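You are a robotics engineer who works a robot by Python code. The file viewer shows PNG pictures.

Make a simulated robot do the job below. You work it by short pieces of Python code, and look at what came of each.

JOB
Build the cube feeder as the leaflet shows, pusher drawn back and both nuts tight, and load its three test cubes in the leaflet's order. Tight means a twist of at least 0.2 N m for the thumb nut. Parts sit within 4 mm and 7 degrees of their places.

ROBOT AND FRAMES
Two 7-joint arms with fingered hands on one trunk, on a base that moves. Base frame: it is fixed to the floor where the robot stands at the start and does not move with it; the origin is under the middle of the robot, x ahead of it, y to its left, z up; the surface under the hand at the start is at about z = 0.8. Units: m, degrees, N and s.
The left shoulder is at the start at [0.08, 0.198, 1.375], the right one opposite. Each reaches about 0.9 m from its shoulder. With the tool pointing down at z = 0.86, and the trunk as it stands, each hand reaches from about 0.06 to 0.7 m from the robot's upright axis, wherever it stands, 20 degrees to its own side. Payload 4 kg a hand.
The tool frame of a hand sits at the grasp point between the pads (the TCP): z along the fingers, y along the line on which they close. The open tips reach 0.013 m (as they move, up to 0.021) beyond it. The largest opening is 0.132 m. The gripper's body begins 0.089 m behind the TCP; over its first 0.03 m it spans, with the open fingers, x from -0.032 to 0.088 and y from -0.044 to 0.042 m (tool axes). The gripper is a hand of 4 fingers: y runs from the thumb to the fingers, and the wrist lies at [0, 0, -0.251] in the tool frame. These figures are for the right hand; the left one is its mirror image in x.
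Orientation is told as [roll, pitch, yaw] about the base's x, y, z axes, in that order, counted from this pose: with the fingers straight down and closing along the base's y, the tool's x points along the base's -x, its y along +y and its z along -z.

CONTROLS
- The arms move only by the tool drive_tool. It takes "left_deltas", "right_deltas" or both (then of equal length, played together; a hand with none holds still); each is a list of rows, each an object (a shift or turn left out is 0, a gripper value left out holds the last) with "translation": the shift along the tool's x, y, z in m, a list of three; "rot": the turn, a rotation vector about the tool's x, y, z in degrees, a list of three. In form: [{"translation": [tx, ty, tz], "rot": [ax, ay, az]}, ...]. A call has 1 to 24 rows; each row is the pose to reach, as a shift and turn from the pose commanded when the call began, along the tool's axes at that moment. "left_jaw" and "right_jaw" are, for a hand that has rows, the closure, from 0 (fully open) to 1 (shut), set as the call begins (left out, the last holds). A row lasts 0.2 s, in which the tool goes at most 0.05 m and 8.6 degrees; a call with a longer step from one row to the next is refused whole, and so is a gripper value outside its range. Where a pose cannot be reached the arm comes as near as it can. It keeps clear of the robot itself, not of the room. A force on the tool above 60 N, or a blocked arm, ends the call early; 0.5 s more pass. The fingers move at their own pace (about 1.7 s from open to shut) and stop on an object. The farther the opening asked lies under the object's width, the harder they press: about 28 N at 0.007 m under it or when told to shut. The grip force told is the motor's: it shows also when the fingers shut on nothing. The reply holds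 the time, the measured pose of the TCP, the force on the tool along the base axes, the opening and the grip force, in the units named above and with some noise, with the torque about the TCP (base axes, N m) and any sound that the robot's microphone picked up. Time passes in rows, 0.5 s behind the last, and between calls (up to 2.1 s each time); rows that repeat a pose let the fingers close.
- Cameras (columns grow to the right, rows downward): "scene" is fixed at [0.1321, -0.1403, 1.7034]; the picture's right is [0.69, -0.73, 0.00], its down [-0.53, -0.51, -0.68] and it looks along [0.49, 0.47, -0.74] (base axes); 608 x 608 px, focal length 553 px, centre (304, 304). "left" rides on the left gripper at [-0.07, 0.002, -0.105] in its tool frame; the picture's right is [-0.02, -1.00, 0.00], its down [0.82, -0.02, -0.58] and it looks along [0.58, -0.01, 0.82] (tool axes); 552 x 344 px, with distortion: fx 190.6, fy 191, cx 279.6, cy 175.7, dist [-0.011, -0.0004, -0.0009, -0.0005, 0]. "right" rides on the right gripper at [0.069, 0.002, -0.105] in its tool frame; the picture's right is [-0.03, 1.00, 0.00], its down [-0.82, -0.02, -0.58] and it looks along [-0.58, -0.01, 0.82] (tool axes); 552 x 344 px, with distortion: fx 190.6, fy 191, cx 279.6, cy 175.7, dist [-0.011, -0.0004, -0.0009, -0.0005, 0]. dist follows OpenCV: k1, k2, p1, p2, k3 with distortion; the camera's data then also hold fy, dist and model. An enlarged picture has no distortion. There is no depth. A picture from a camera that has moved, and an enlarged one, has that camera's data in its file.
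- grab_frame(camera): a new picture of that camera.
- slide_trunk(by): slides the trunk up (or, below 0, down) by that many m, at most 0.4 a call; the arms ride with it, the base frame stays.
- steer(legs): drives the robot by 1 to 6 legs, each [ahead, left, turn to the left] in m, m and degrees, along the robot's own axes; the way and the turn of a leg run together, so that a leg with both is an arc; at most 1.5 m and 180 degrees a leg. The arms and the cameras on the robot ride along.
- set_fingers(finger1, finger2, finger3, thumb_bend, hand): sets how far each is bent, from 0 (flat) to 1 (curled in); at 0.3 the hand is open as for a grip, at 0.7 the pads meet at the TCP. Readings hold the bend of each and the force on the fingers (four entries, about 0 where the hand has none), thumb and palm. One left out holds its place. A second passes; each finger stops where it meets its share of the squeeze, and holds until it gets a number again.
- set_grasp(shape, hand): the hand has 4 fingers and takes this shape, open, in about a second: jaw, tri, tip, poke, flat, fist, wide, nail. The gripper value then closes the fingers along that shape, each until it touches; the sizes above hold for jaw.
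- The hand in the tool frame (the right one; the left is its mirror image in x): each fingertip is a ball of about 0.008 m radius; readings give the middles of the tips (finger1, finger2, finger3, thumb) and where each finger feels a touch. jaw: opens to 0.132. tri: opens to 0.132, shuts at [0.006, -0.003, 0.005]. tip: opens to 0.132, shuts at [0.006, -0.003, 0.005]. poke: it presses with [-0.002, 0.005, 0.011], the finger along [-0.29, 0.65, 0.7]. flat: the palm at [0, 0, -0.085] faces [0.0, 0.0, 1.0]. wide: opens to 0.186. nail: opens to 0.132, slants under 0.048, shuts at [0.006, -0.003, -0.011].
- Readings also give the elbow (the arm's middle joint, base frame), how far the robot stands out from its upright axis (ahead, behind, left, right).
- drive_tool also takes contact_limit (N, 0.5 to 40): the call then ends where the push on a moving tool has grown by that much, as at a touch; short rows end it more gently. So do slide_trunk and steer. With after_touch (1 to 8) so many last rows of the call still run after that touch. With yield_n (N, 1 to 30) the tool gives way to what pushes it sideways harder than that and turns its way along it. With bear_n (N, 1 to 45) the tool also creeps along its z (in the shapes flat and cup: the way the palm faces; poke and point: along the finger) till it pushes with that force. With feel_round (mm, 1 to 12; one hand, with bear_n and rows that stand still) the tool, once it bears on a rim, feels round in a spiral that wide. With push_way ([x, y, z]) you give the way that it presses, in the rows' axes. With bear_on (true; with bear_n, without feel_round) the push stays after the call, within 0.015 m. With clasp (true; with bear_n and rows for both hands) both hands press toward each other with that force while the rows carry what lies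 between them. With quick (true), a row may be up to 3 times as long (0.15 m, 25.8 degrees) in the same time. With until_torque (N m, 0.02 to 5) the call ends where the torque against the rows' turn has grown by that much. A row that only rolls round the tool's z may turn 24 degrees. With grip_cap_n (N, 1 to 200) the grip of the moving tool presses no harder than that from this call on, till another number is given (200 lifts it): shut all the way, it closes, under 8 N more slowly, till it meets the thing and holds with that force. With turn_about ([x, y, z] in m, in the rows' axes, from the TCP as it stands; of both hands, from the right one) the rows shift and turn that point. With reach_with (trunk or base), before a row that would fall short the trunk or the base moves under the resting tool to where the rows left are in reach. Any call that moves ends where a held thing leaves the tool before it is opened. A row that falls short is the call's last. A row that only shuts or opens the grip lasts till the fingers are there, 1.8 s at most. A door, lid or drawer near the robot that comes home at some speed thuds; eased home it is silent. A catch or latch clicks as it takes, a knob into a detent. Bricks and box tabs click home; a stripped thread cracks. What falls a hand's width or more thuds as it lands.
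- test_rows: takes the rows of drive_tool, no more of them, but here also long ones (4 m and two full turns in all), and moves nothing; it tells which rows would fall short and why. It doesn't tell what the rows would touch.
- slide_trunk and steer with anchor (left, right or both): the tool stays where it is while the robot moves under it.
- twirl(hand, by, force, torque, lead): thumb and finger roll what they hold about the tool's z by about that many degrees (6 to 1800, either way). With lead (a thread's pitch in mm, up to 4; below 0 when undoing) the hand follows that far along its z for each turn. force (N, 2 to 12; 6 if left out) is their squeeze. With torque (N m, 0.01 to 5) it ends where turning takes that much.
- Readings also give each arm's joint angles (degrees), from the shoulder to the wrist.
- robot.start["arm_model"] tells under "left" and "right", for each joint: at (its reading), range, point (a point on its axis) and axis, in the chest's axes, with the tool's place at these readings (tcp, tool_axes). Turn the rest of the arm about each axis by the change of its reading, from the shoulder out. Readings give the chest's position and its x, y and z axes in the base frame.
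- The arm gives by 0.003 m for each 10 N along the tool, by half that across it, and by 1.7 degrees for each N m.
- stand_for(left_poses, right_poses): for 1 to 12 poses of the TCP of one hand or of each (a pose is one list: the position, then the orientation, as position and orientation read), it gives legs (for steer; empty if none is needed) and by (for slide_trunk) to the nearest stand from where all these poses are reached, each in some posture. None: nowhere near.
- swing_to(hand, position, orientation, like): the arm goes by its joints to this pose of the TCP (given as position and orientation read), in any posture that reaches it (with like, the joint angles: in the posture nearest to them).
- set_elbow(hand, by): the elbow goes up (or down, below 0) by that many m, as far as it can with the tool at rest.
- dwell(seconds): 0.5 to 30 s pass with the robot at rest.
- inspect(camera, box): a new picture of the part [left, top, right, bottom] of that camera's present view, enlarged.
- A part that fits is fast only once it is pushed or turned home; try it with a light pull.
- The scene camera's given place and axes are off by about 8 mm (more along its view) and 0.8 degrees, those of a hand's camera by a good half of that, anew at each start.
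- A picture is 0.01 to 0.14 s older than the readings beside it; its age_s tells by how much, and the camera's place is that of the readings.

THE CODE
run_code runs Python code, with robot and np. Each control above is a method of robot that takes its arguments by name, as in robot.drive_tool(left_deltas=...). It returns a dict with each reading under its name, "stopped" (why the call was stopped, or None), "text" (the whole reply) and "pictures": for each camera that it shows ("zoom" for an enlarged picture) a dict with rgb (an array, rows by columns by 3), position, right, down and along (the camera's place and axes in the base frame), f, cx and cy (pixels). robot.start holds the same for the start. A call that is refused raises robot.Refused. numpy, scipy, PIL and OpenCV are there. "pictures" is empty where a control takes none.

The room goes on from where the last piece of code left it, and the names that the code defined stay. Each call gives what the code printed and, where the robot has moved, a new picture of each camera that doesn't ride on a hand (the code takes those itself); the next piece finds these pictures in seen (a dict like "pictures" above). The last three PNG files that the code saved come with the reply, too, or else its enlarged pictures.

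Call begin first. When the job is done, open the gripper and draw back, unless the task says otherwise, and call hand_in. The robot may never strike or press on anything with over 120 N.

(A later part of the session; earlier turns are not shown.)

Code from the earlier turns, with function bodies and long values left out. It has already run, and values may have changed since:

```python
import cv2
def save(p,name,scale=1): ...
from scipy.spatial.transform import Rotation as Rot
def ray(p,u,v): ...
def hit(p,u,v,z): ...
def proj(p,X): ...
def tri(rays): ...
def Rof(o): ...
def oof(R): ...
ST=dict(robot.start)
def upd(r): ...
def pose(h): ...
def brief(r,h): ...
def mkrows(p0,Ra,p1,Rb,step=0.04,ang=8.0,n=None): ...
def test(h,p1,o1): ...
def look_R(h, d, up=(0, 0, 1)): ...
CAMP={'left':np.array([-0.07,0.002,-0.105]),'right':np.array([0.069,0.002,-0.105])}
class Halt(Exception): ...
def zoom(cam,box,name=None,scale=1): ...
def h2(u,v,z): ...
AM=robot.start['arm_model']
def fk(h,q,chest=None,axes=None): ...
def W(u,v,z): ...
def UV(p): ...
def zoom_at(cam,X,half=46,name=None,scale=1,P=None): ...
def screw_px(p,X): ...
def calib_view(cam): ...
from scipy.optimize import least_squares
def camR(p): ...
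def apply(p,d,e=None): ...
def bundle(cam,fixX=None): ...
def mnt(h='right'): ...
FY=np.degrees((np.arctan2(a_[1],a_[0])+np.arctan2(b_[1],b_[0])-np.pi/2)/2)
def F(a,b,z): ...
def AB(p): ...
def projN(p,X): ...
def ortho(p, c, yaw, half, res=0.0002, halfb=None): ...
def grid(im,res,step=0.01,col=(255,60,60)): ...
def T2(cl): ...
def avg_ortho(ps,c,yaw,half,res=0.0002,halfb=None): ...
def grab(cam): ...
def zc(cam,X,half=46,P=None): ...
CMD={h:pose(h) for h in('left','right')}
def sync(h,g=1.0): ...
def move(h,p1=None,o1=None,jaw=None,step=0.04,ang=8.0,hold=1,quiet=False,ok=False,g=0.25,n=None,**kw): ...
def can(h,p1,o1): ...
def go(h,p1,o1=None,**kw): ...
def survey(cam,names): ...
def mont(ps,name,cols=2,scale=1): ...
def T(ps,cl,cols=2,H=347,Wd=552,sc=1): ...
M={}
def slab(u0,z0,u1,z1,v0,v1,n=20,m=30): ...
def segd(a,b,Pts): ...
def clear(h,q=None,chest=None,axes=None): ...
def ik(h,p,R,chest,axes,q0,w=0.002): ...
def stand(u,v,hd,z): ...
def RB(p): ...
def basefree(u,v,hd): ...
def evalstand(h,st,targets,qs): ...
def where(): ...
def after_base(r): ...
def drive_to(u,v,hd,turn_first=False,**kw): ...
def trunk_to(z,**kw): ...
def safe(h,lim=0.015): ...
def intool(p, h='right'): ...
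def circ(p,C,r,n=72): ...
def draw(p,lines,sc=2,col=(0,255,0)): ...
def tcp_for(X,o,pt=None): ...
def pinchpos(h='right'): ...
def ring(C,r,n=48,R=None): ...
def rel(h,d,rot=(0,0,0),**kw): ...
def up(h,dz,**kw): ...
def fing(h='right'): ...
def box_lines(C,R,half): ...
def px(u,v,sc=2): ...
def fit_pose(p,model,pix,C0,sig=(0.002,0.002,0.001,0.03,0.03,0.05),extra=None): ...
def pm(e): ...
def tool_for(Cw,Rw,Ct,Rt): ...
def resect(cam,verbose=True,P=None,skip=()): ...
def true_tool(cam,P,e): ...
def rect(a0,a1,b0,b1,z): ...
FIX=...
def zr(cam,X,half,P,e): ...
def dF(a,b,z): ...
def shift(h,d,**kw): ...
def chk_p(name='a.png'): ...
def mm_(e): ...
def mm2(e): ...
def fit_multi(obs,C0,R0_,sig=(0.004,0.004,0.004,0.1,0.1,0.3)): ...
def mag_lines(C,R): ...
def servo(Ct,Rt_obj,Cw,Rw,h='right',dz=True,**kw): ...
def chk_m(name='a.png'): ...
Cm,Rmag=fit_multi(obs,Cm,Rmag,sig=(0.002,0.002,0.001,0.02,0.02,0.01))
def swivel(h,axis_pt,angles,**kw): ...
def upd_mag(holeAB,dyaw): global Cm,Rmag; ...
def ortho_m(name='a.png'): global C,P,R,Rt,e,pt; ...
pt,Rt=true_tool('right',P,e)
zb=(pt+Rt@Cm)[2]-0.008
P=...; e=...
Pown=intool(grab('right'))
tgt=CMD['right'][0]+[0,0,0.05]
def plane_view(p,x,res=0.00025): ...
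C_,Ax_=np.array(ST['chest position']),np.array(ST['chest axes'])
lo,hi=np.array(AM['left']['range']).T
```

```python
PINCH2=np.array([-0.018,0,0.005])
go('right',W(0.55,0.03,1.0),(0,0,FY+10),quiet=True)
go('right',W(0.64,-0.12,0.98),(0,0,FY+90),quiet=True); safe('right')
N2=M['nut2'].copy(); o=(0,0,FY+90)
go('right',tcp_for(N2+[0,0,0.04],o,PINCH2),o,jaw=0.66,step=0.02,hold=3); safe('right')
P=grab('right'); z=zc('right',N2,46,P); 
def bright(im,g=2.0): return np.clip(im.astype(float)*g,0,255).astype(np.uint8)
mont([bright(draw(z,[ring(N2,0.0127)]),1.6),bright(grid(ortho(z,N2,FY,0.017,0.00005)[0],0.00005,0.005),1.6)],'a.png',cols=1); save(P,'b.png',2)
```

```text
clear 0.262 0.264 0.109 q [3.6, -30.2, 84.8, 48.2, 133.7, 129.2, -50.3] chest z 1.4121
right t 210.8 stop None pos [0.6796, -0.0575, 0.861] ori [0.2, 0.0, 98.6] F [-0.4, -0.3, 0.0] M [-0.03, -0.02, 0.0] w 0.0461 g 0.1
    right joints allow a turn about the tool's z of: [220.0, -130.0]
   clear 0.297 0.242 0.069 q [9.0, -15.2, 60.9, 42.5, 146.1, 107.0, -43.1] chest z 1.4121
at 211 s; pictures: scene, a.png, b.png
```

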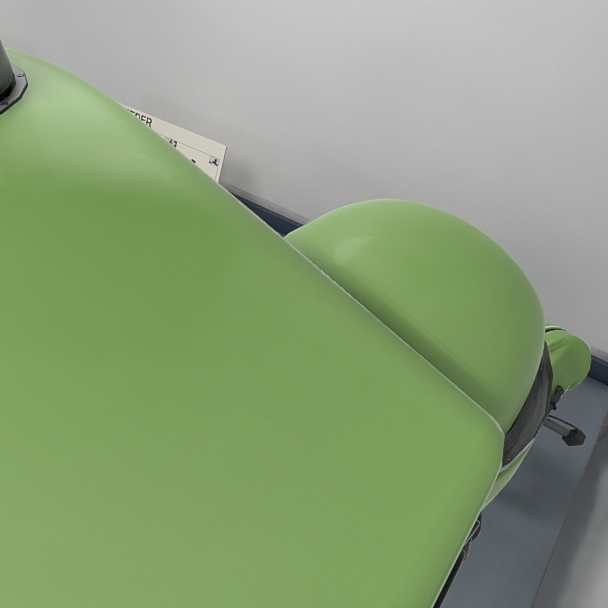

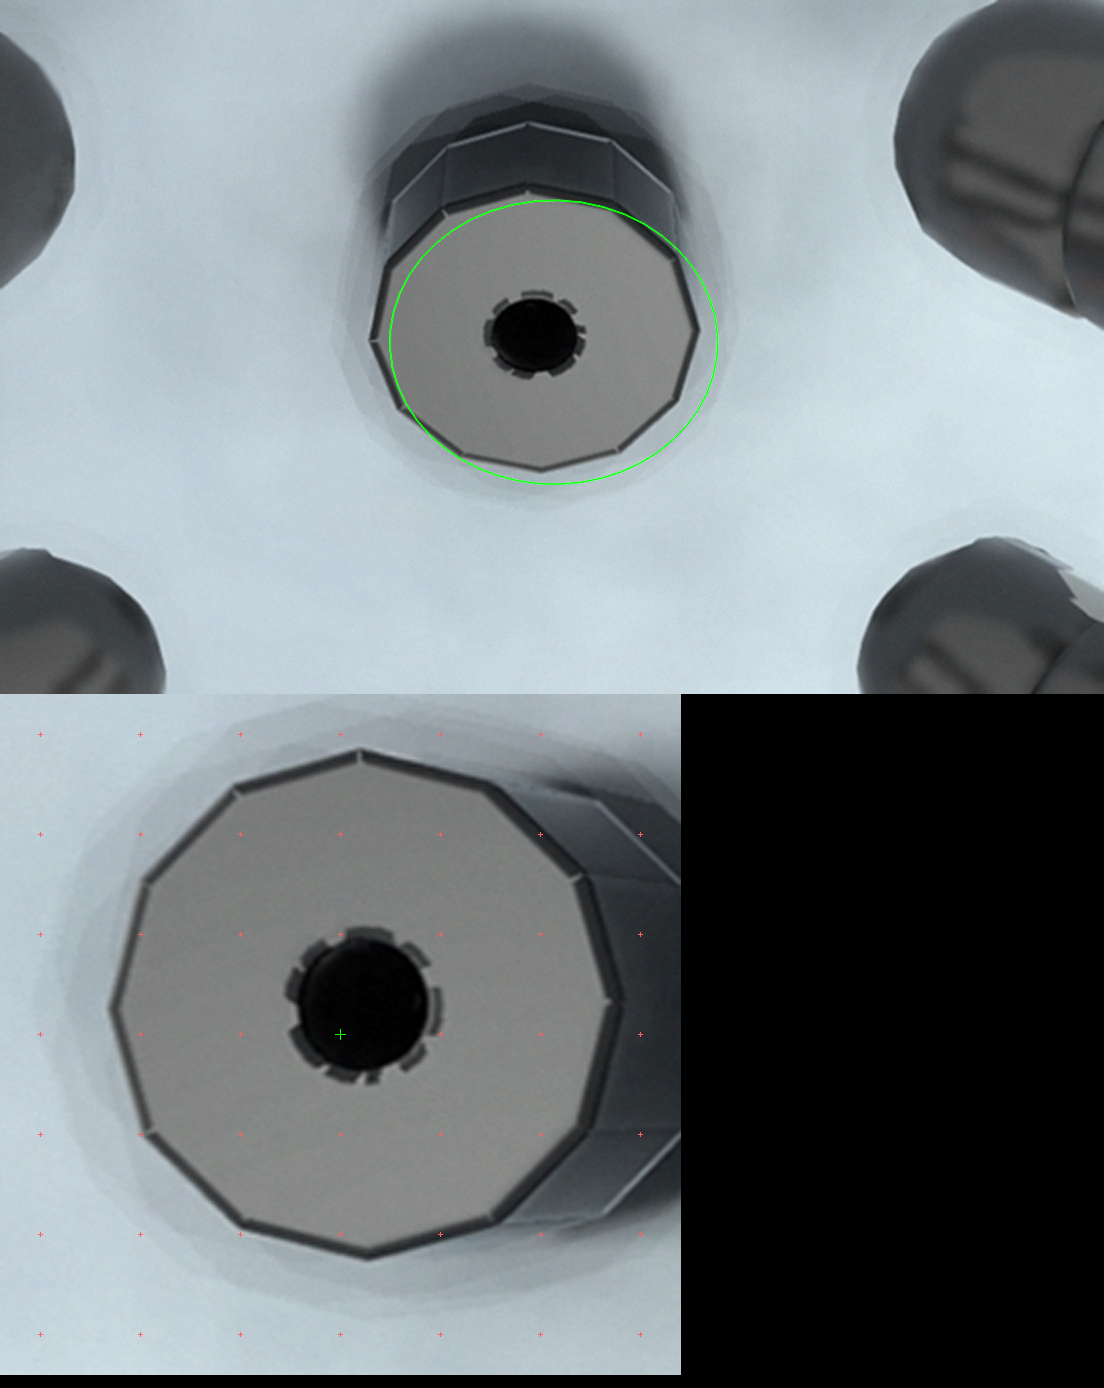

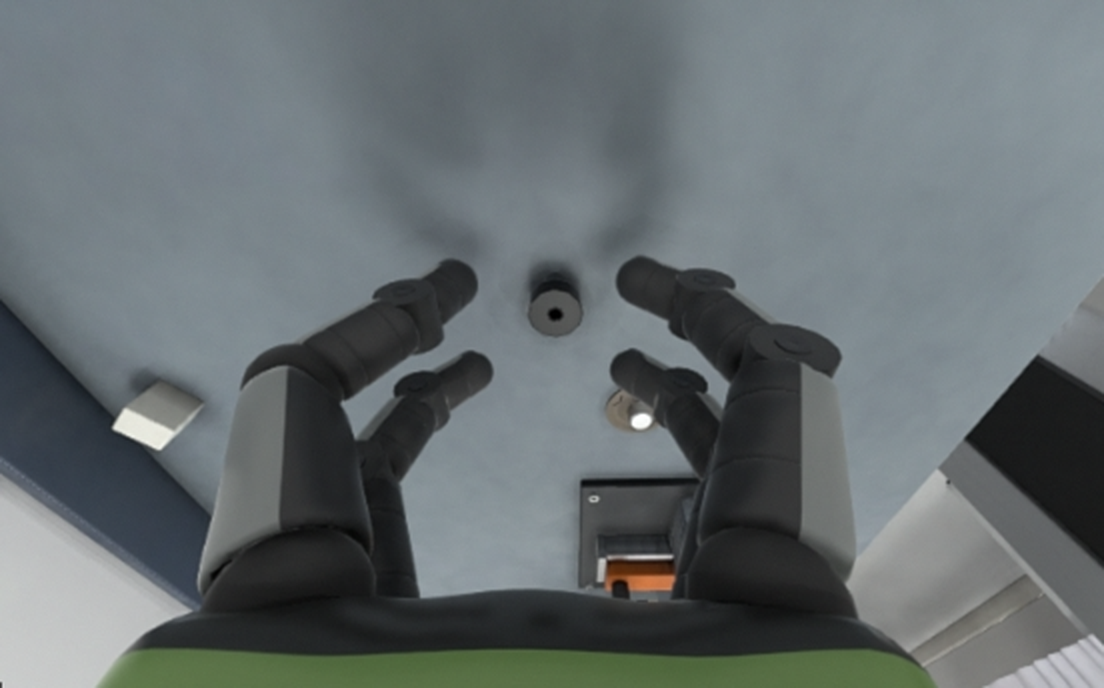

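```python
zt=intool(z)
def nut_fit(zt,pix,ks,C0,yaw0,Rn=0.0129,sig=(0.004,0.004,0.003,0.05,0.05,0.3)):
    obs=[(zt,[Rn*np.cos(np.radians(30*k)),Rn*np.sin(np.radians(30*k)),0],px(*q)) for k,q in zip(ks,pix)]
    return fit_multi(obs,np.array(C0,float),Rot.from_euler('z',yaw0,degrees=True).as_matrix(),sig)
Cn,Rn=nut_fit(zt,[(527,183),(616,203),(680,257),(701,330),(680,402),(619,453),(541,473),(461,456),(398,409),(369,341),(385,265),(443,210)],range(12),[-0.018,0,0.045],0,sig=(0.004,0.004,0.003,0.005,0.005,0.3))
p,R=CMD['right']; Xn=p+R@Cn; print(UV(Xn),UV(N2))
o=(0,0,FY+105.8)
go('right',tcp_for(Xn+[0,0,0.012],o,PINCH2+[0.0004,-0.0005,0]),o,jaw=0.70,step=0.01,hold=2,g=0,quiet=True)
shift('right',[0,0,-0.012-0.0045],step=0.003,hold=3,contact_limit=3)
z=intool(zoom('right',[230,150,322,207])); 
save({'rgb':bright(draw(z,[ring(np.array([-0.0176,-0.0005,0.0005]),0.0129)]),1.6)},'a.png')
```

```text
fit C [-0.0167  0.0004  0.0465] zyx [-0.71  0.08  0.01] sd [0.34 0.05 0.59] [0.27 0.27 0.22] res [ 0.6  0.7 -0.4 -0.1 -0.7 -0.   0.1  0.1 -0.4 -0.2  0.8  0.1  0.2  0.1 -0.2  0.8 -0.1  0.2  0.2 -0.7  0.   0.3  0.  -1.1]
[ 0.6606 -0.1425  0.8145] [ 0.6603 -0.1415  0.8159]
right t 214.2 stop None pos [0.6818, -0.0578, 0.8147] ori [0.0, 0.1, 114.3] F [-0.6, 0.0, 1.5] M [0.01, 0.01, 0.02] w 0.0397 g 0.1
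    right joints allow a turn about the tool's z of: [230.0, -120.0]
at 214 s; pictures: scene, a.png
```

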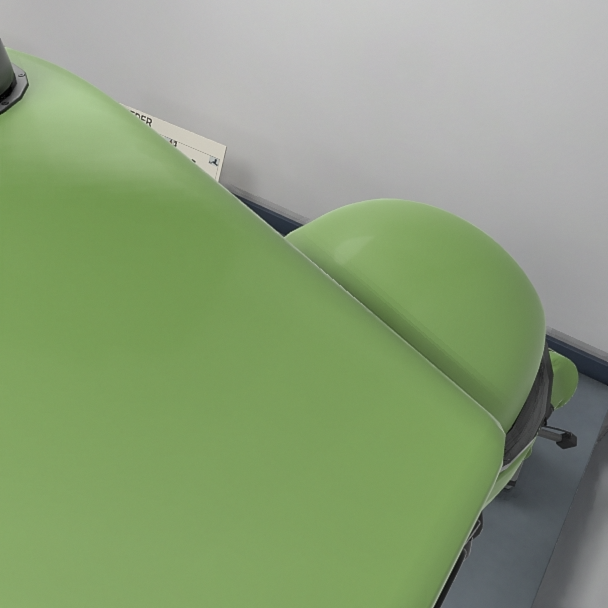

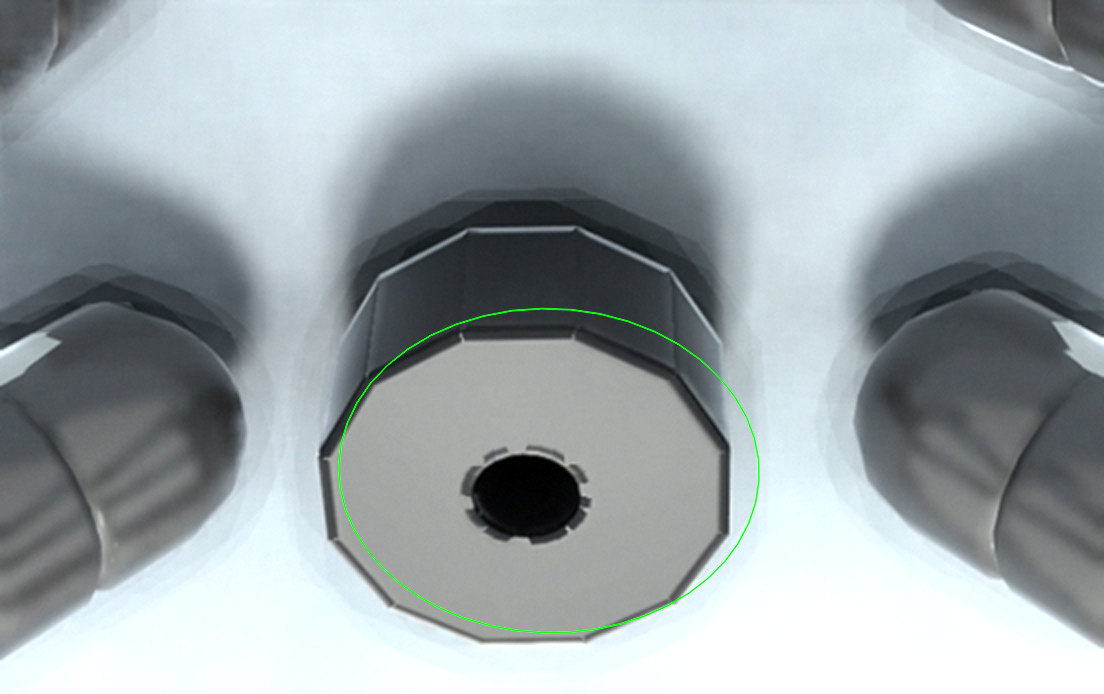

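```python
from scipy.ndimage import map_coordinates, gaussian_filter
RI=0.01235
def poly(C,R,r,n=12):
    t=np.radians(np.arange(n+1)*360/n); return C+np.c_[r*np.cos(t),r*np.sin(t),0*t]@R.T
def nut_edge(p,C0,R0_,sig=(0.003,0.003,0.003,0.05,0.05,0.3),r=None,verbose=True,wins=(0.0016,0.0008,0.0004)):
    r=RI if r is None else r
    g=gaussian_filter(p['rgb'].astype(float).mean(2),0.6); x=np.zeros(6)
    def model(x,rr):
        R=Rot.from_rotvec(x[3:]).as_matrix()@R0_; V=poly(C0+x[:3],R,rr); s=np.array([0.2,0.35,0.5,0.65,0.8])
        return (V[:-1,None]*(1-s)[None,:,None]+V[1:,None]*s[None,:,None]).reshape(-1,3),V
    for win in wins:
        offs=np.linspace(-win,win,41); UVs=np.array([projN(p,model(x,r+o)[0]) for o in offs])
        I=map_coordinates(g,[UVs[...,1],UVs[...,0]],order=1,mode='nearest'); D=(I[2:]-I[:-2])
        k=D.argmin(0); strength=-D.min(0)/(offs[2]-offs[0])*1e-4; Q=UVs[k+1,np.arange(UVs.shape[1])]
        good=(strength>0.6)&(k>0)&(k<len(D)-1)
        def res(x):
            Pm,V=model(x,r); uv=projN(p,V); t=uv[1:]-uv[:-1]; n=np.c_[t[:,1],-t[:,0]]/np.linalg.norm(t,axis=1)[:,None]; n=np.repeat(n,5,0)
            return np.r_[(((projN(p,Pm)-Q)*n).sum(1)/0.7)[good],x/np.array(sig)]
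        s=least_squares(res,x,x_scale=0.001,loss='soft_l1'); x=s.x
    R=Rot.from_rotvec(x[3:]).as_matrix()@R0_; rr=s.fun[:-6]*0.7
    if verbose: print('   nut',((C0+x[:3])*1e3).round(2),'zyx',Rot.from_matrix(R).as_euler('zyx',degrees=True).round(1),'n',good.sum(),'med res',np.median(abs(rr)).round(2))
    return C0+x[:3],R,np.median(abs(rr)),good.sum()
def Rz(a): return Rot.from_euler('z',a,degrees=True).as_matrix()
def nut_lines(C,R): return [poly(C,R,RI),ring(C,0.00325,R=R),poly(C+R@[0,0,0.0105],R,0.013)]
Cn,Rn=nut_fit(z,[(573,338),(668,380),(722,451),(722,531),(671,599),(583,637),(483,638),(396,603),(338,536),(330,457),(374,384),(464,339)],range(12),[-0.018,0,0.0],15,Rn=RI,sig=(0.004,0.004,0.003,0.005,0.005,0.3))
Cn,Rn,_,_=nut_edge(z,Cn,Rn,sig=(0.004,0.004,0.003,0.005,0.005,0.3))
save({'rgb':bright(draw(z,nut_lines(Cn,Rn)),1.6)},'b.png')
d=Cn-np.array([-0.0176,-0.0005,Cn[2]]); print(d)
rel('right',d,g=0,hold=2,quiet=True)
move('right',jaw=0.90,grip_cap_n=14,hold=5,g=0); fing(); print(ST.get('right_touch'))
up('right',0.02,step=0.004,hold=3,g=0); fing()
z=intool(zoom('right',[230,150,322,207])); Cn,Rn,_,_=nut_edge(z,np.array([-0.0176,-0.0005,Cn[2]]),Rn)
save({'rgb':bright(draw(z,nut_lines(Cn,Rn)),1.6)},'a.png')
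```

```text
fit C [-0.0183 -0.0018 -0.0002] zyx [14.97 -0.07 -0.07] sd [0.31 0.04 0.37] [0.24 0.24 0.2 ] res [ 0.4 -0.3  0.5 -0.2  0.   0.3 -0.5  0.3 -0.6 -0.3  0.4 -0.4  0.9 -0.2 -0.3 -0.4 -0.1  0.6 -0.7  0.3 -0.   0.1  0.2  0.1]
   nut [-18.74  -1.94   0.32] zyx [15.1 -0.2  0.2] n 60 med res 0.13
[-0.0011 -0.0014  0.    ]
right t 221.0 stop None pos [0.6831, -0.058, 0.8149] ori [0.0, 0.1, 114.3] F [0.1, 0.5, -0.2] M [0.01, 0.0, 0.02] w 0.0181 g 14.2
    right joints allow a turn about the tool's z of: [230.0, -120.0]
   fingers [0.0, 11.4, 11.5, 0.0, 0.0, 0.0] [0.73, 0.65, 0.64, 0.66] [[0.018, 0.0032, 0.0001], [-0.0182, 0.018, 0.0043], [-0.0183, -0.018, 0.0047], [0.019, -0.0086, 0.0015]] w 0.0181 g 14.2
[None, [-0.0171, 0.0123, 0.0038], [-0.0183, -0.0129, 0.0036], None]
right t 222.9 stop None pos [0.6822, -0.0569, 0.834] ori [0.0, 0.1, 114.3] F [-0.5, -0.4, -0.5] M [0.01, 0.0, 0.01] w 0.0181 g 14.1
    right joints allow a turn about the tool's z of: [230.0, -120.0]
   fingers [0.0, 11.6, 11.6, 0.0, 0.0, 0.0] [0.73, 0.65, 0.64, 0.66] [[0.018, 0.0032, 0.0001], [-0.0182, 0.018, 0.0043], [-0.0183, -0.018, 0.0047], [0.019, -0.0086, 0.0015]] w 0.0181 g 14.1
   nut [-18.1   -1.01  -0.79] zyx [14.9 -0.5  0.1] n 60 med res 0.13
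at 223 s; pictures: scene, b.png, a.png
```

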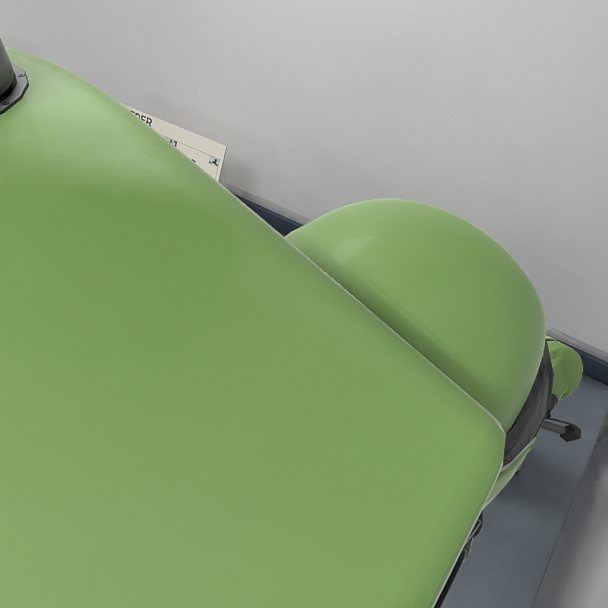

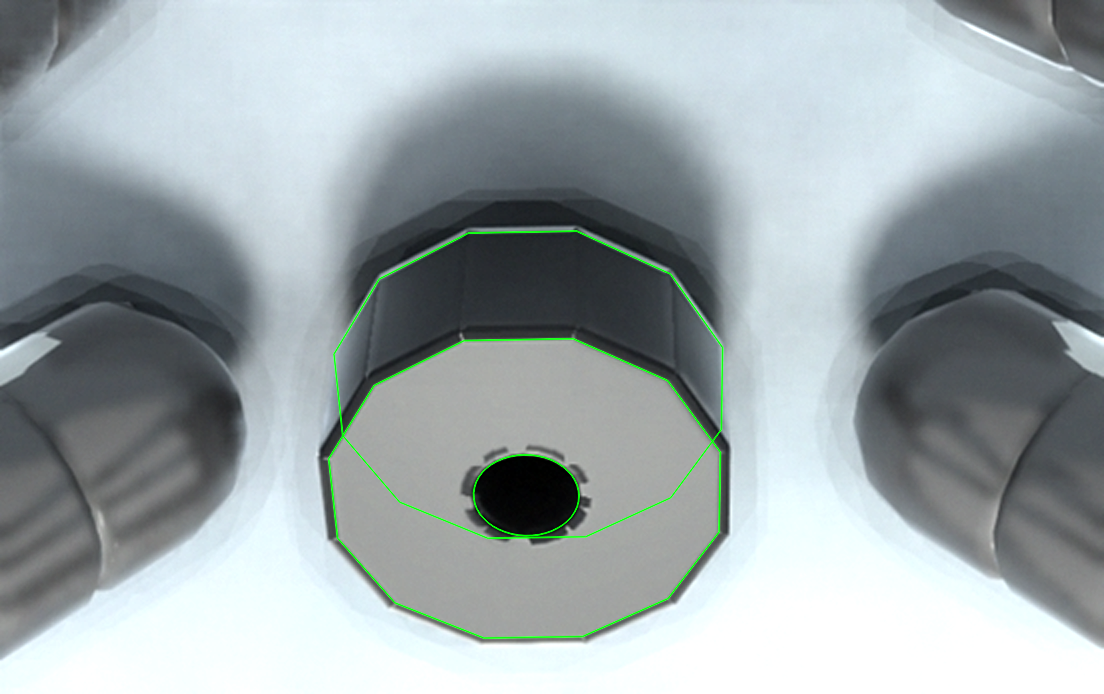

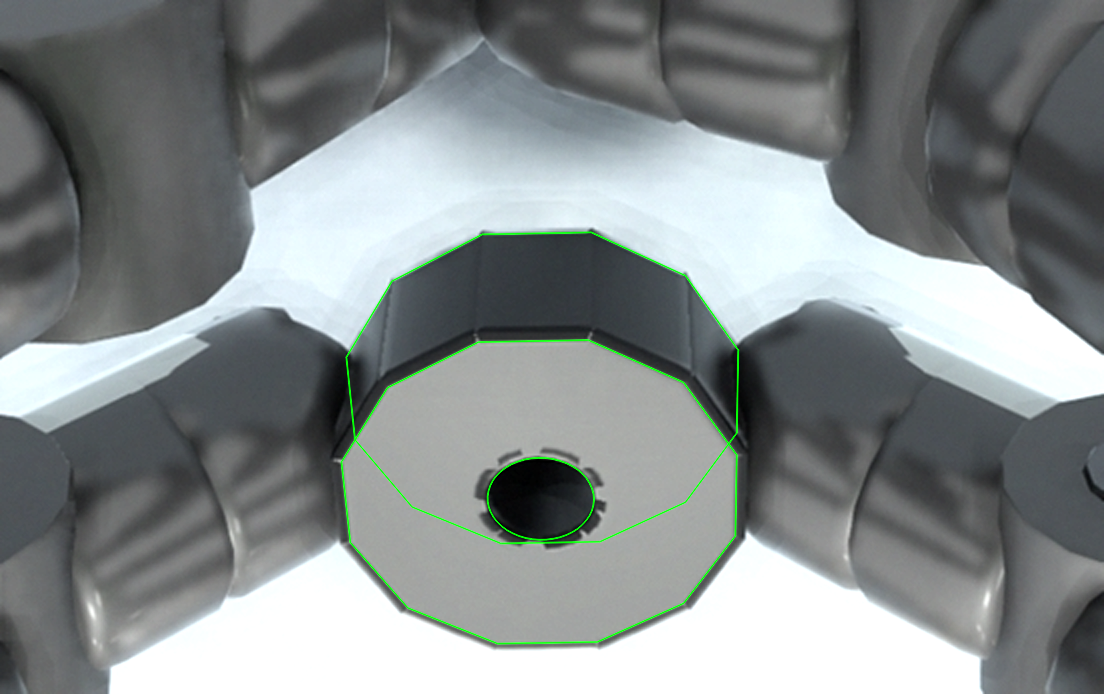

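```python
RI=0.0124
Cn,Rn,_,_=nut_edge(z,Cn,Rn)
STUD={'R':F(-0.02,-0.053,0.858),'L':F(-0.02,0.053,0.858)}
go('right',W(0.66,-0.14,0.93),step=0.02,quiet=True)
o=(0,0,FY+128)
p=tcp_for(STUD['R']+[0,0,0.10],o,Cn)
go('right',p+dF(0,-0.03,0),o,step=0.02,quiet=True); safe('right')
go('right',p,o,step=0.02,quiet=True)
go('right',tcp_for(STUD['R']+[0,0,0.036],o,Cn),o,step=0.008,hold=3,contact_limit=3); safe('right')
e,P=resect('right'); pt,Rt=true_tool('right',P,e)
z=intool(zoom('right',[230,150,322,207])); Cn,Rn,_,_=nut_edge(z,Cn,Rn); print(AB(pt+Rt@Cn),oof(Rt))
save(P,'b.png',2)
zz=zr('right',STUD['R']+[0,0,0.01],60,P,e); save({'rgb':draw(zz,FIX+nut_lines(pt+Rt@Cn,Rt@Rn))},'a.png')
```

```text
nut [-18.42  -1.03  -0.41] zyx [15.  -0.5  0.1] n 60 med res 0.12
   clear 0.158 0.327 0.144 q [-15.7, -48.7, 84.2, 66.1, 134.8, 127.0, -67.4] chest z 1.41
right t 230.8 stop None pos [0.5525, 0.1002, 0.894] ori [0.1, 0.1, 136.5] F [-0.3, -0.6, -0.2] M [-0.02, 0.0, -0.01] w 0.0181 g 13.6
    right joints allow a turn about the tool's z of: [240.0, -120.0]
   clear 0.126 0.325 0.14 q [-20.8, -39.8, 71.4, 63.1, 141.1, 116.3, -56.0] chest z 1.41
   resect [3] mm [0.23 0.13 0.08] deg [ 0.01 -0.01 -0.  ] cost 0.1
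   nut [-17.75  -1.02  -1.15] zyx [15.5 -0.1  0.1] n 60 med res 0.21
[-0.0182 -0.0555  0.8953] [  0.0649   0.043  136.5086]
at 231 s; pictures: scene, b.png, a.png
```

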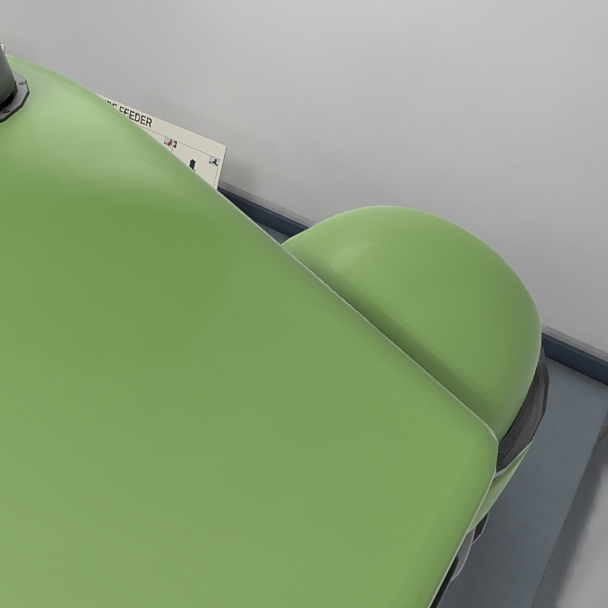

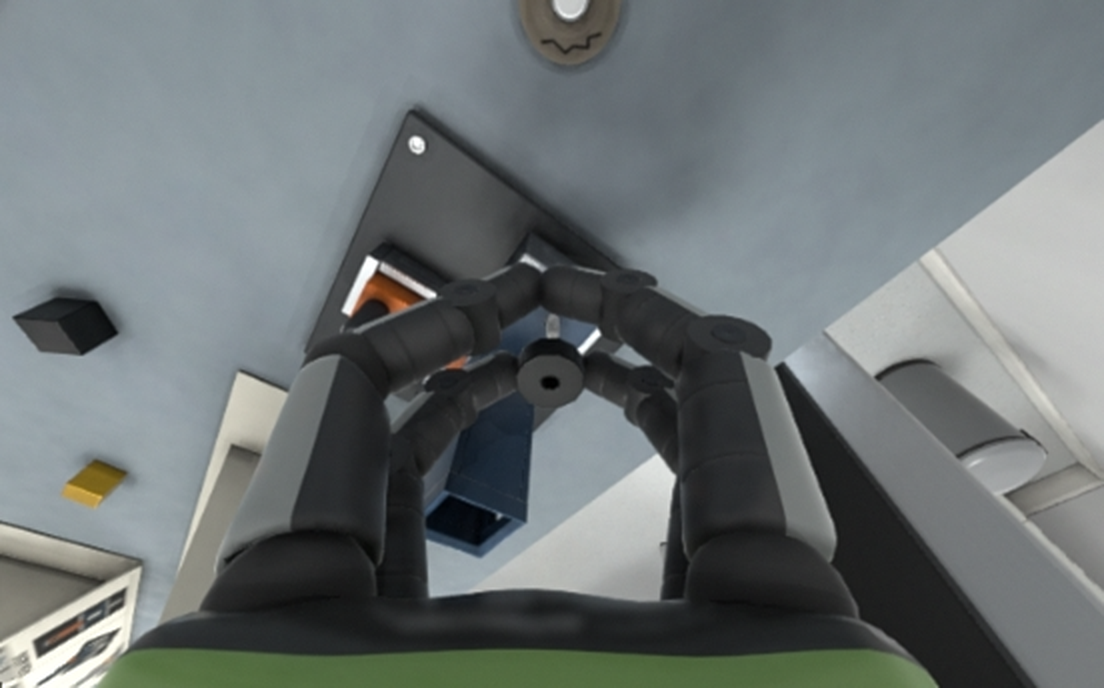

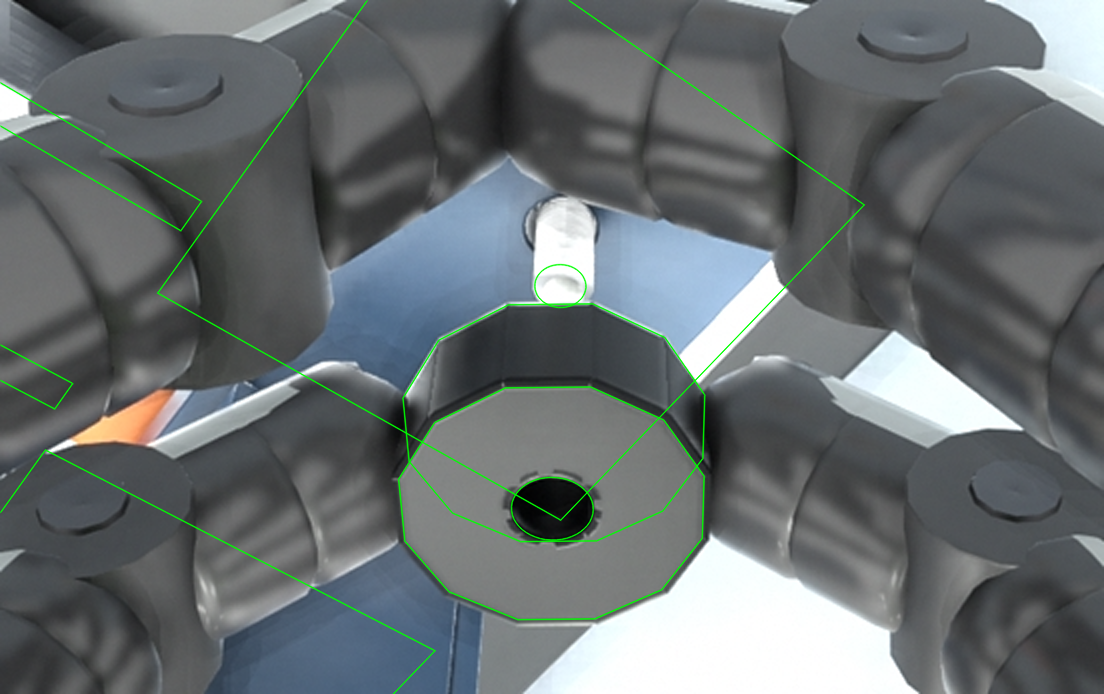

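```python
Cn=np.array([-0.0183,-0.00103,-0.0005]); RnT=np.eye(3)
Rw=Rof([0,0,FY+128])
servo(Cn,RnT,STUD['R']+[0,0,0.039],Rw)
def chk_n(s,name='a.png',half=46):
    e,P=resect('right'); pt,Rt=true_tool('right',P,e); c=AB(pt+Rt@Cn); print('nut top',c,oof(Rt).round(2))
    zz=zr('right',pt+Rt@(Cn+[0,0,0.015]),half,P,e); save({'rgb':draw(zz,[ring(STUD[s],0.002),ring(STUD[s]-[0,0,0.013],0.00365),ring(pt+Rt@Cn,0.00325,R=Rt)])},name); return c
c=chk_n('R')
```

```text
resect [3] mm [0.23 0.13 0.08] deg [ 0.01 -0.01 -0.  ] cost 0.1
   obj [-0.0185 -0.055   0.8946] [  0.07   0.04 136.51] err mm [-1.8  1.8  2.4]
   resect [3] mm [ 0.59 -0.44 -0.04] deg [-0.02 -0.03 -0.01] cost 0.6
nut top [-0.02   -0.0527  0.8967] [  0.09   0.09 136.52]
at 232 s; pictures: scene, a.png
```

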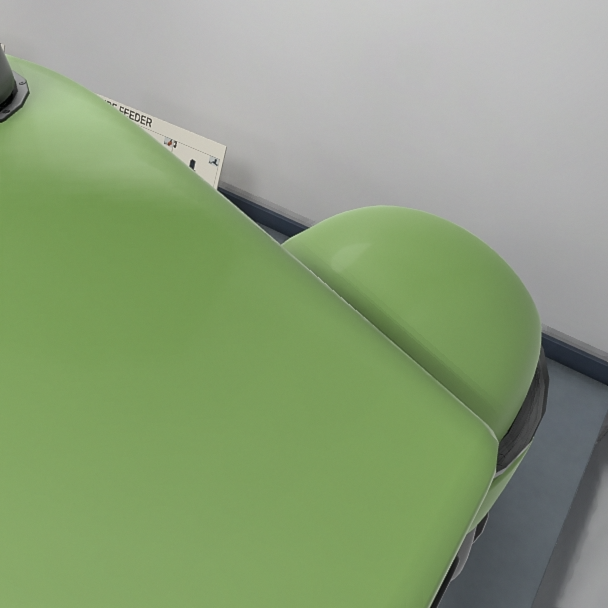

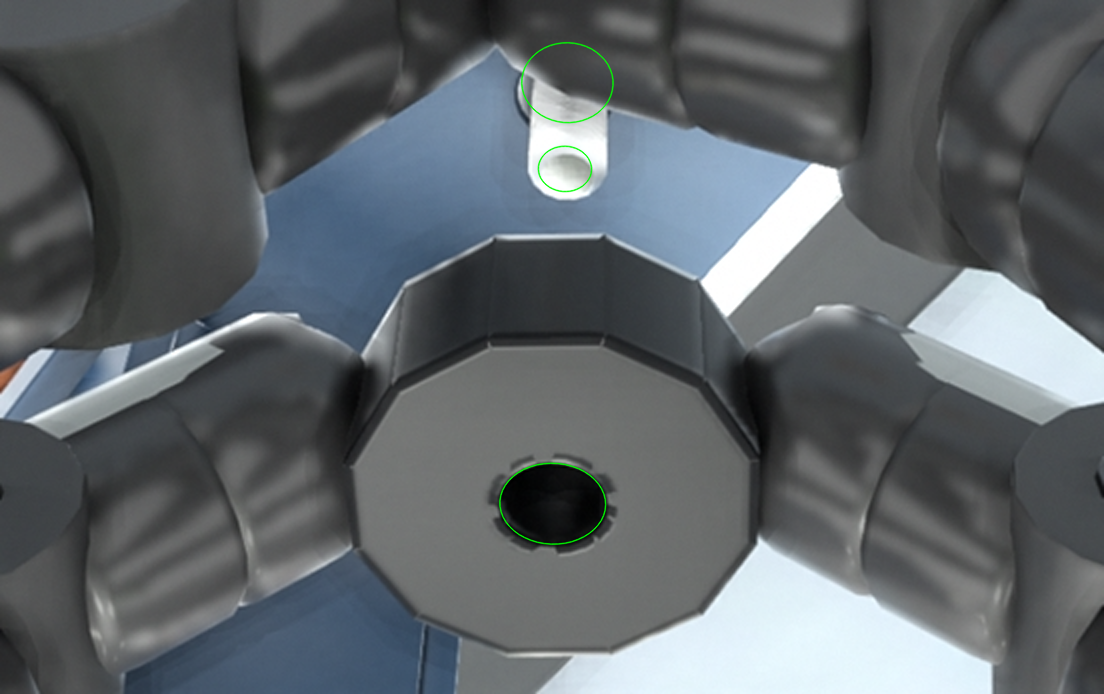

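```python
rel('right',[0,0.0003,0.0],g=0,quiet=True,hold=0)
shift('right',[0,0,-0.019],step=0.003,hold=3,contact_limit=3); c=chk_n('R','b.png')
d=dF(-0.0202-c[0],-0.0531-c[1],0)
if np.linalg.norm(d)>0.0004: shift('right',d,hold=2,quiet=True)
r=shift('right',[0,0,-0.012],step=0.0006,hold=0,contact_limit=2.5,ok=True)
upd(robot.dwell(seconds=0.6)); print(ST.get('right_mean force')); c=chk_n('R')
z=intool(zoom('right',[230,150,322,207])); _=nut_edge(z,Cn,Rn)
```

```text
right t 234.4 stop None pos [0.5467, 0.1012, 0.877] ori [0.1, 0.2, 136.5] F [0.1, -0.3, -0.1] M [0.0, -0.03, 0.01] w 0.0181 g 13.8
    right joints allow a turn about the tool's z of: [230.0, -120.0]
   resect [2, 3] mm [ 0.41 -0.86  0.06] deg [-0.11 -0.03  0.39] cost 16.2
nut top [-0.0221 -0.0534  0.8775] [  0.14   0.19 136.85]
right t 239.8 stop stopped in row 21 (right hand): the force on the tool changed by as much as was asked; the commanded pose now lies on the row's line, as far along as the tool got pos [0.5498, 0.1022, 0.8661] ori [0.1, 0.1, 136.6] F [-2.0, -0.2, 0.4] M [0.0, 0.03, 0.01] w 0.0186 g 14.1
    right joints allow a turn about the tool's z of: [230.0, -120.0] | stopped in row 21 (right hand): the force on the tool changed by as much as was asked; the commanded pose now lies on the row's line, as far along as the tool got
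[-2.5, -1.02, 0.34]
   resect [3] mm [0.33 0.71 0.32] deg [ 0.03 -0.01  0.  ] cost 0.8
nut top [-0.0197 -0.0528  0.8651] [  0.02   0.04 136.58]
   nut [-17.81  -0.55  -1.92] zyx [15.5 -1.4  1.8] n 55 med res 0.3
at 240 s; pictures: scene, b.png, a.png
```

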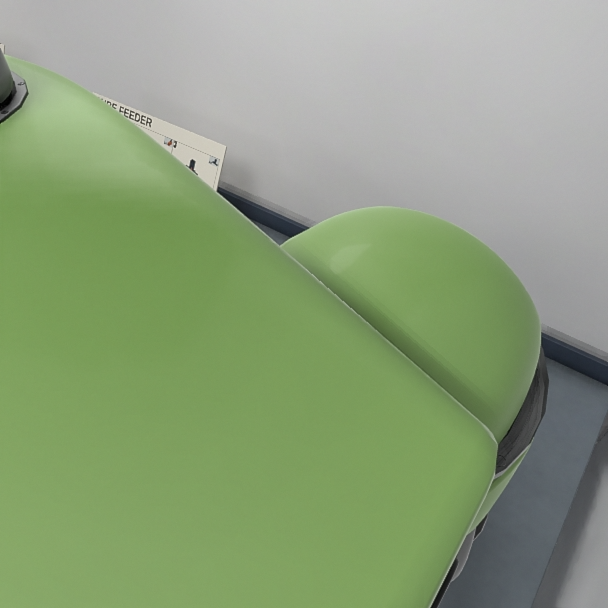

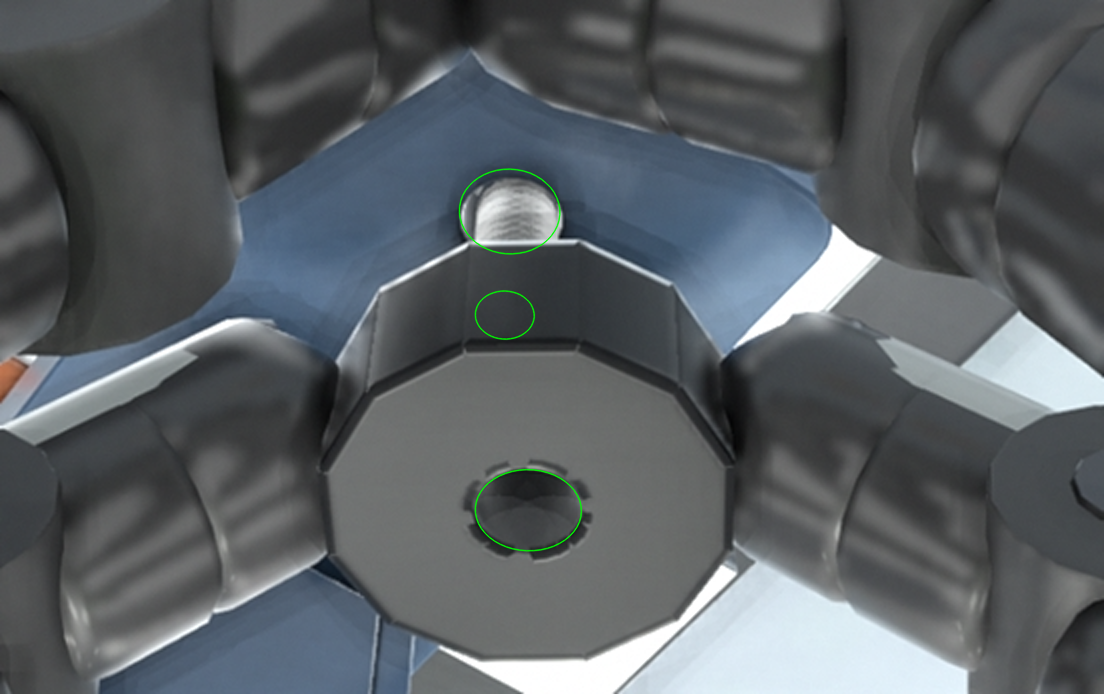

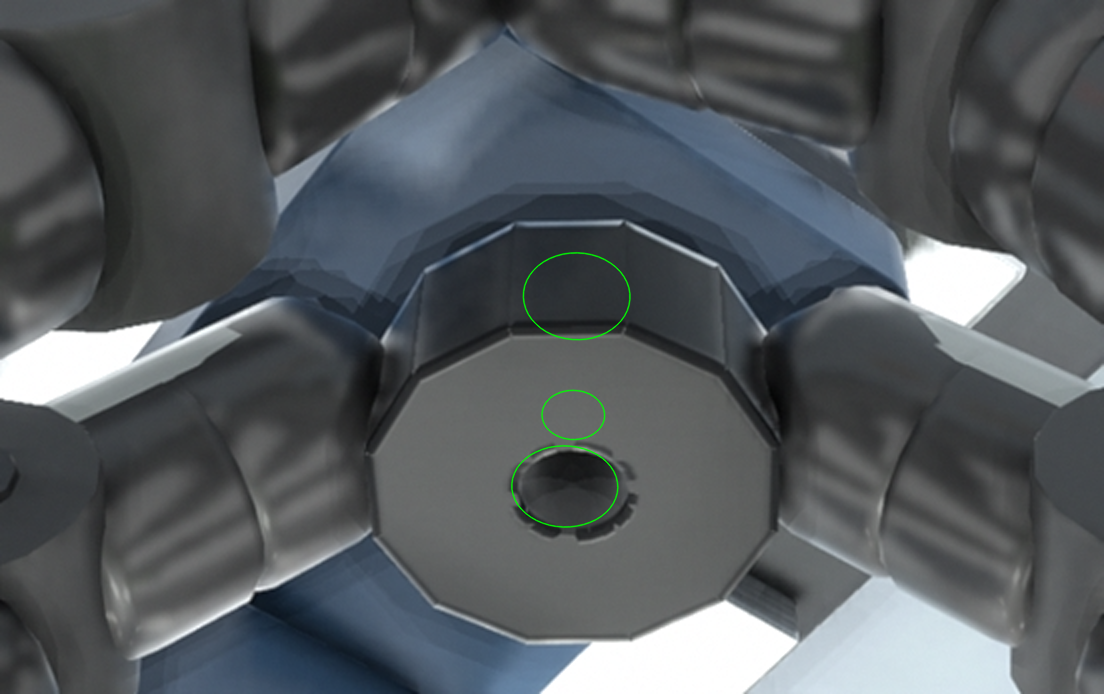

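```python
def meanF(t=0.8,h='right'):
    r=upd(robot.dwell(seconds=t)); return np.array(r[h+'_mean force'])
def ease(n=2):
    for k in range(n):
        f=meanF(); print('   F',f)
        if np.linalg.norm(f[:2])<0.7: break
        shift('right',[f[0]*0.0003,f[1]*0.0003,0],hold=1,quiet=True)
ease(3)
r=shift('right',[0,0,-0.006],step=0.0005,hold=0,contact_limit=3,ok=True)
print(meanF()); c=chk_n('R'); fing()
z=intool(zoom('right',[230,150,322,207])); _=nut_edge(z,Cn,Rn)
r=upd(robot.dwell(seconds=1)); print([ (k,v) for k,v in r.items() if k.startswith('right') and ('mean' in k or 'moment' in k)])
```

```text
F [-2.3  -1.05  0.3 ]
   F [-0.19 -0.3   0.42]
right t 244.4 stop stopped in row 7 (right hand): the force on the tool changed by as much as was asked; the commanded pose now lies on the row's line, as far along as the tool got pos [0.5494, 0.1023, 0.8658] ori [0.2, 0.0, 136.5] F [-0.4, -0.8, 1.4] M [0.02, 0.02, -0.04] w 0.0185 g 13.9
    right joints allow a turn about the tool's z of: [230.0, -120.0] | stopped in row 7 (right hand): the force on the tool changed by as much as was asked; the commanded pose now lies on the row's line, as far along as the tool got
[ 0.86 -0.25  1.52]
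   resect [2, 3] mm [0.53 0.81 0.37] deg [-0.03 -0.03  0.26] cost 7.5
nut top [-0.0202 -0.053   0.8647] [  0.02   0.09 136.77]
   fingers [0.0, 12.9, 13.2, 0.0, 0.0, 0.0] [0.73, 0.65, 0.65, 0.66] [[0.018, 0.0032, 0.0001], [-0.0182, 0.018, 0.0043], [-0.0177, -0.0171, 0.0042], [0.019, -0.0086, 0.0015]] w 0.0185 g 13.4
   nut [-17.54  -0.72  -2.17] zyx [15.5 -1.6  1.8] n 54 med res 0.4
[('right_mean force', [0.85, -0.29, 1.21]), ('right_moment', [0.02, -0.01, 0.02])]
at 246 s; pictures: scene, a.png
```

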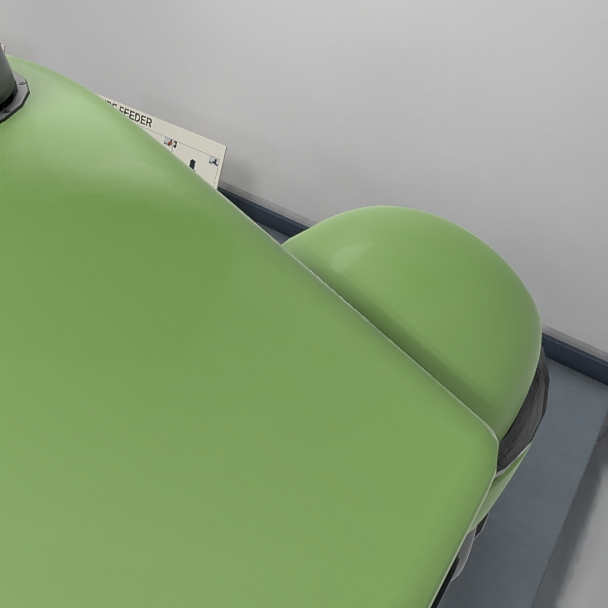

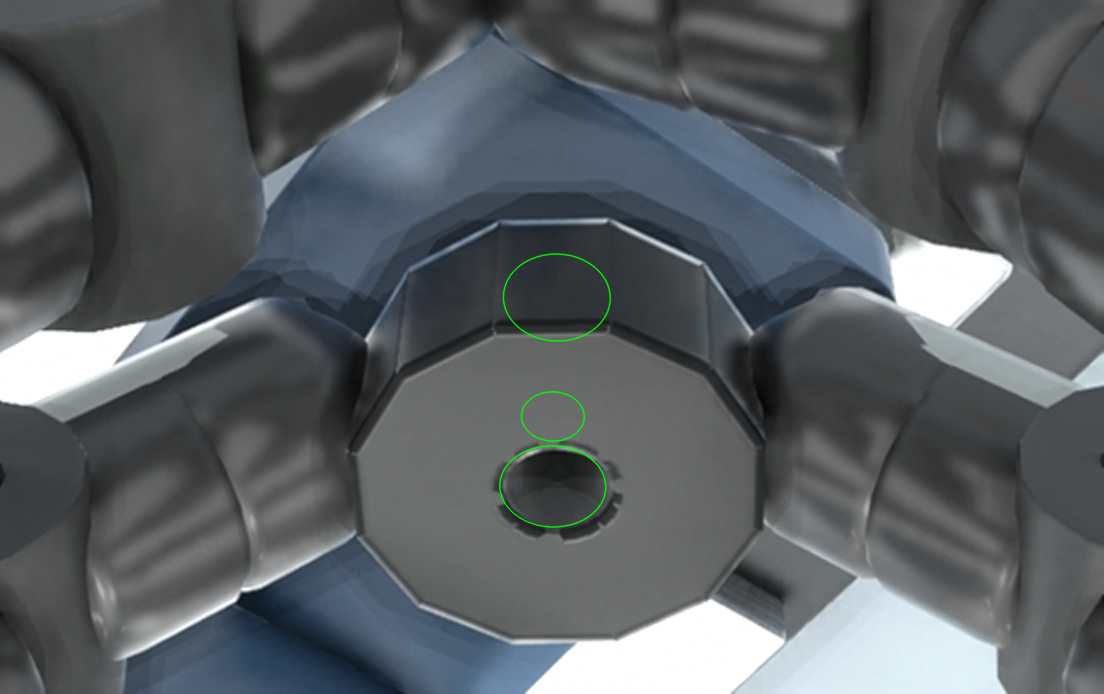

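```python
def turn(h,axis_t,ang,per=6.0,hold=0,quiet=False,dz=0.0,**kw):
    # turn about a vertical axis through the tool point axis_t; ang>0 is clockwise from above
    p,R=CMD[h]; down=R.T@np.array([0,0,-1.]); n=int(np.ceil(abs(ang)/per))
    rows=[dict(translation=list(map(float,down*dz*k/n)),rot=list(map(float,down*ang*k/n))) for k in range(1,n+1)]; rows+=[rows[-1]]*hold
    a={h+'_deltas':rows,'turn_about':list(map(float,axis_t))}; a.update(kw)
    r=upd(robot.drive_tool(**a))
    X=p+R@axis_t-np.array([0,0,dz]); R2=Rz(-ang)@R; CMD[h]=(X-R2@axis_t,R2)
    if r['stopped'] or 'out of reach' in r['text'] or 'bear_n' in kw: sync(h)
    if not quiet or r['stopped'] or 'sound' in r['text'] or 'out of reach' in r['text']: brief(r,h)
    return r
def tq(axis_t,h='right'):
    p,R=pose(h); Fv=np.array(ST[h+'_contact_force']); Mv=np.array(ST[h+'_moment']); return (Mv+np.cross(-R@axis_t,Fv))[2]
r=turn('right',Cn,76,hold=2,bear_n=2.5,until_torque=0.15); print(ST.get('right_mean force'),tq(Cn)); fing()
c=chk_n('R')
z=intool(zoom('right',[230,150,322,207])); _=nut_edge(z,Cn,Rn); save(grab('right'),'b.png',2)
```

```text
right t 249.5 stop None pos [0.528, 0.1006, 0.8637] ori [-0.2, -0.4, 60.7] F [1.9, -2.2, 1.4] M [-0.03, -0.06, -0.03] w 0.0186 g 14.1
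    right joints allow a turn about the tool's z of: [150.0, -200.0]
[2.0, -1.94, 2.17] 0.021030212263789497
   fingers [0.0, 11.3, 14.5, 0.1, 0.1, 0.0] [0.73, 0.65, 0.64, 0.66] [[0.018, 0.0032, 0.0001], [-0.0178, 0.0172, 0.0039], [-0.0181, -0.0194, 0.0043], [0.019, -0.0086, 0.0015]] w 0.0186 g 14.1
   resect [0, 2] mm [ 0.47 -0.4   0.31] deg [ 0.02 -0.04  0.05] cost 0.8
nut top [-0.0203 -0.0521  0.8639] [-0.19 -0.52 60.69]
   nut [-17.69  -1.75  -2.36] zyx [13.  -1.8 -0.6] n 51 med res 0.36
at 249 s; pictures: scene, a.png, b.png
```

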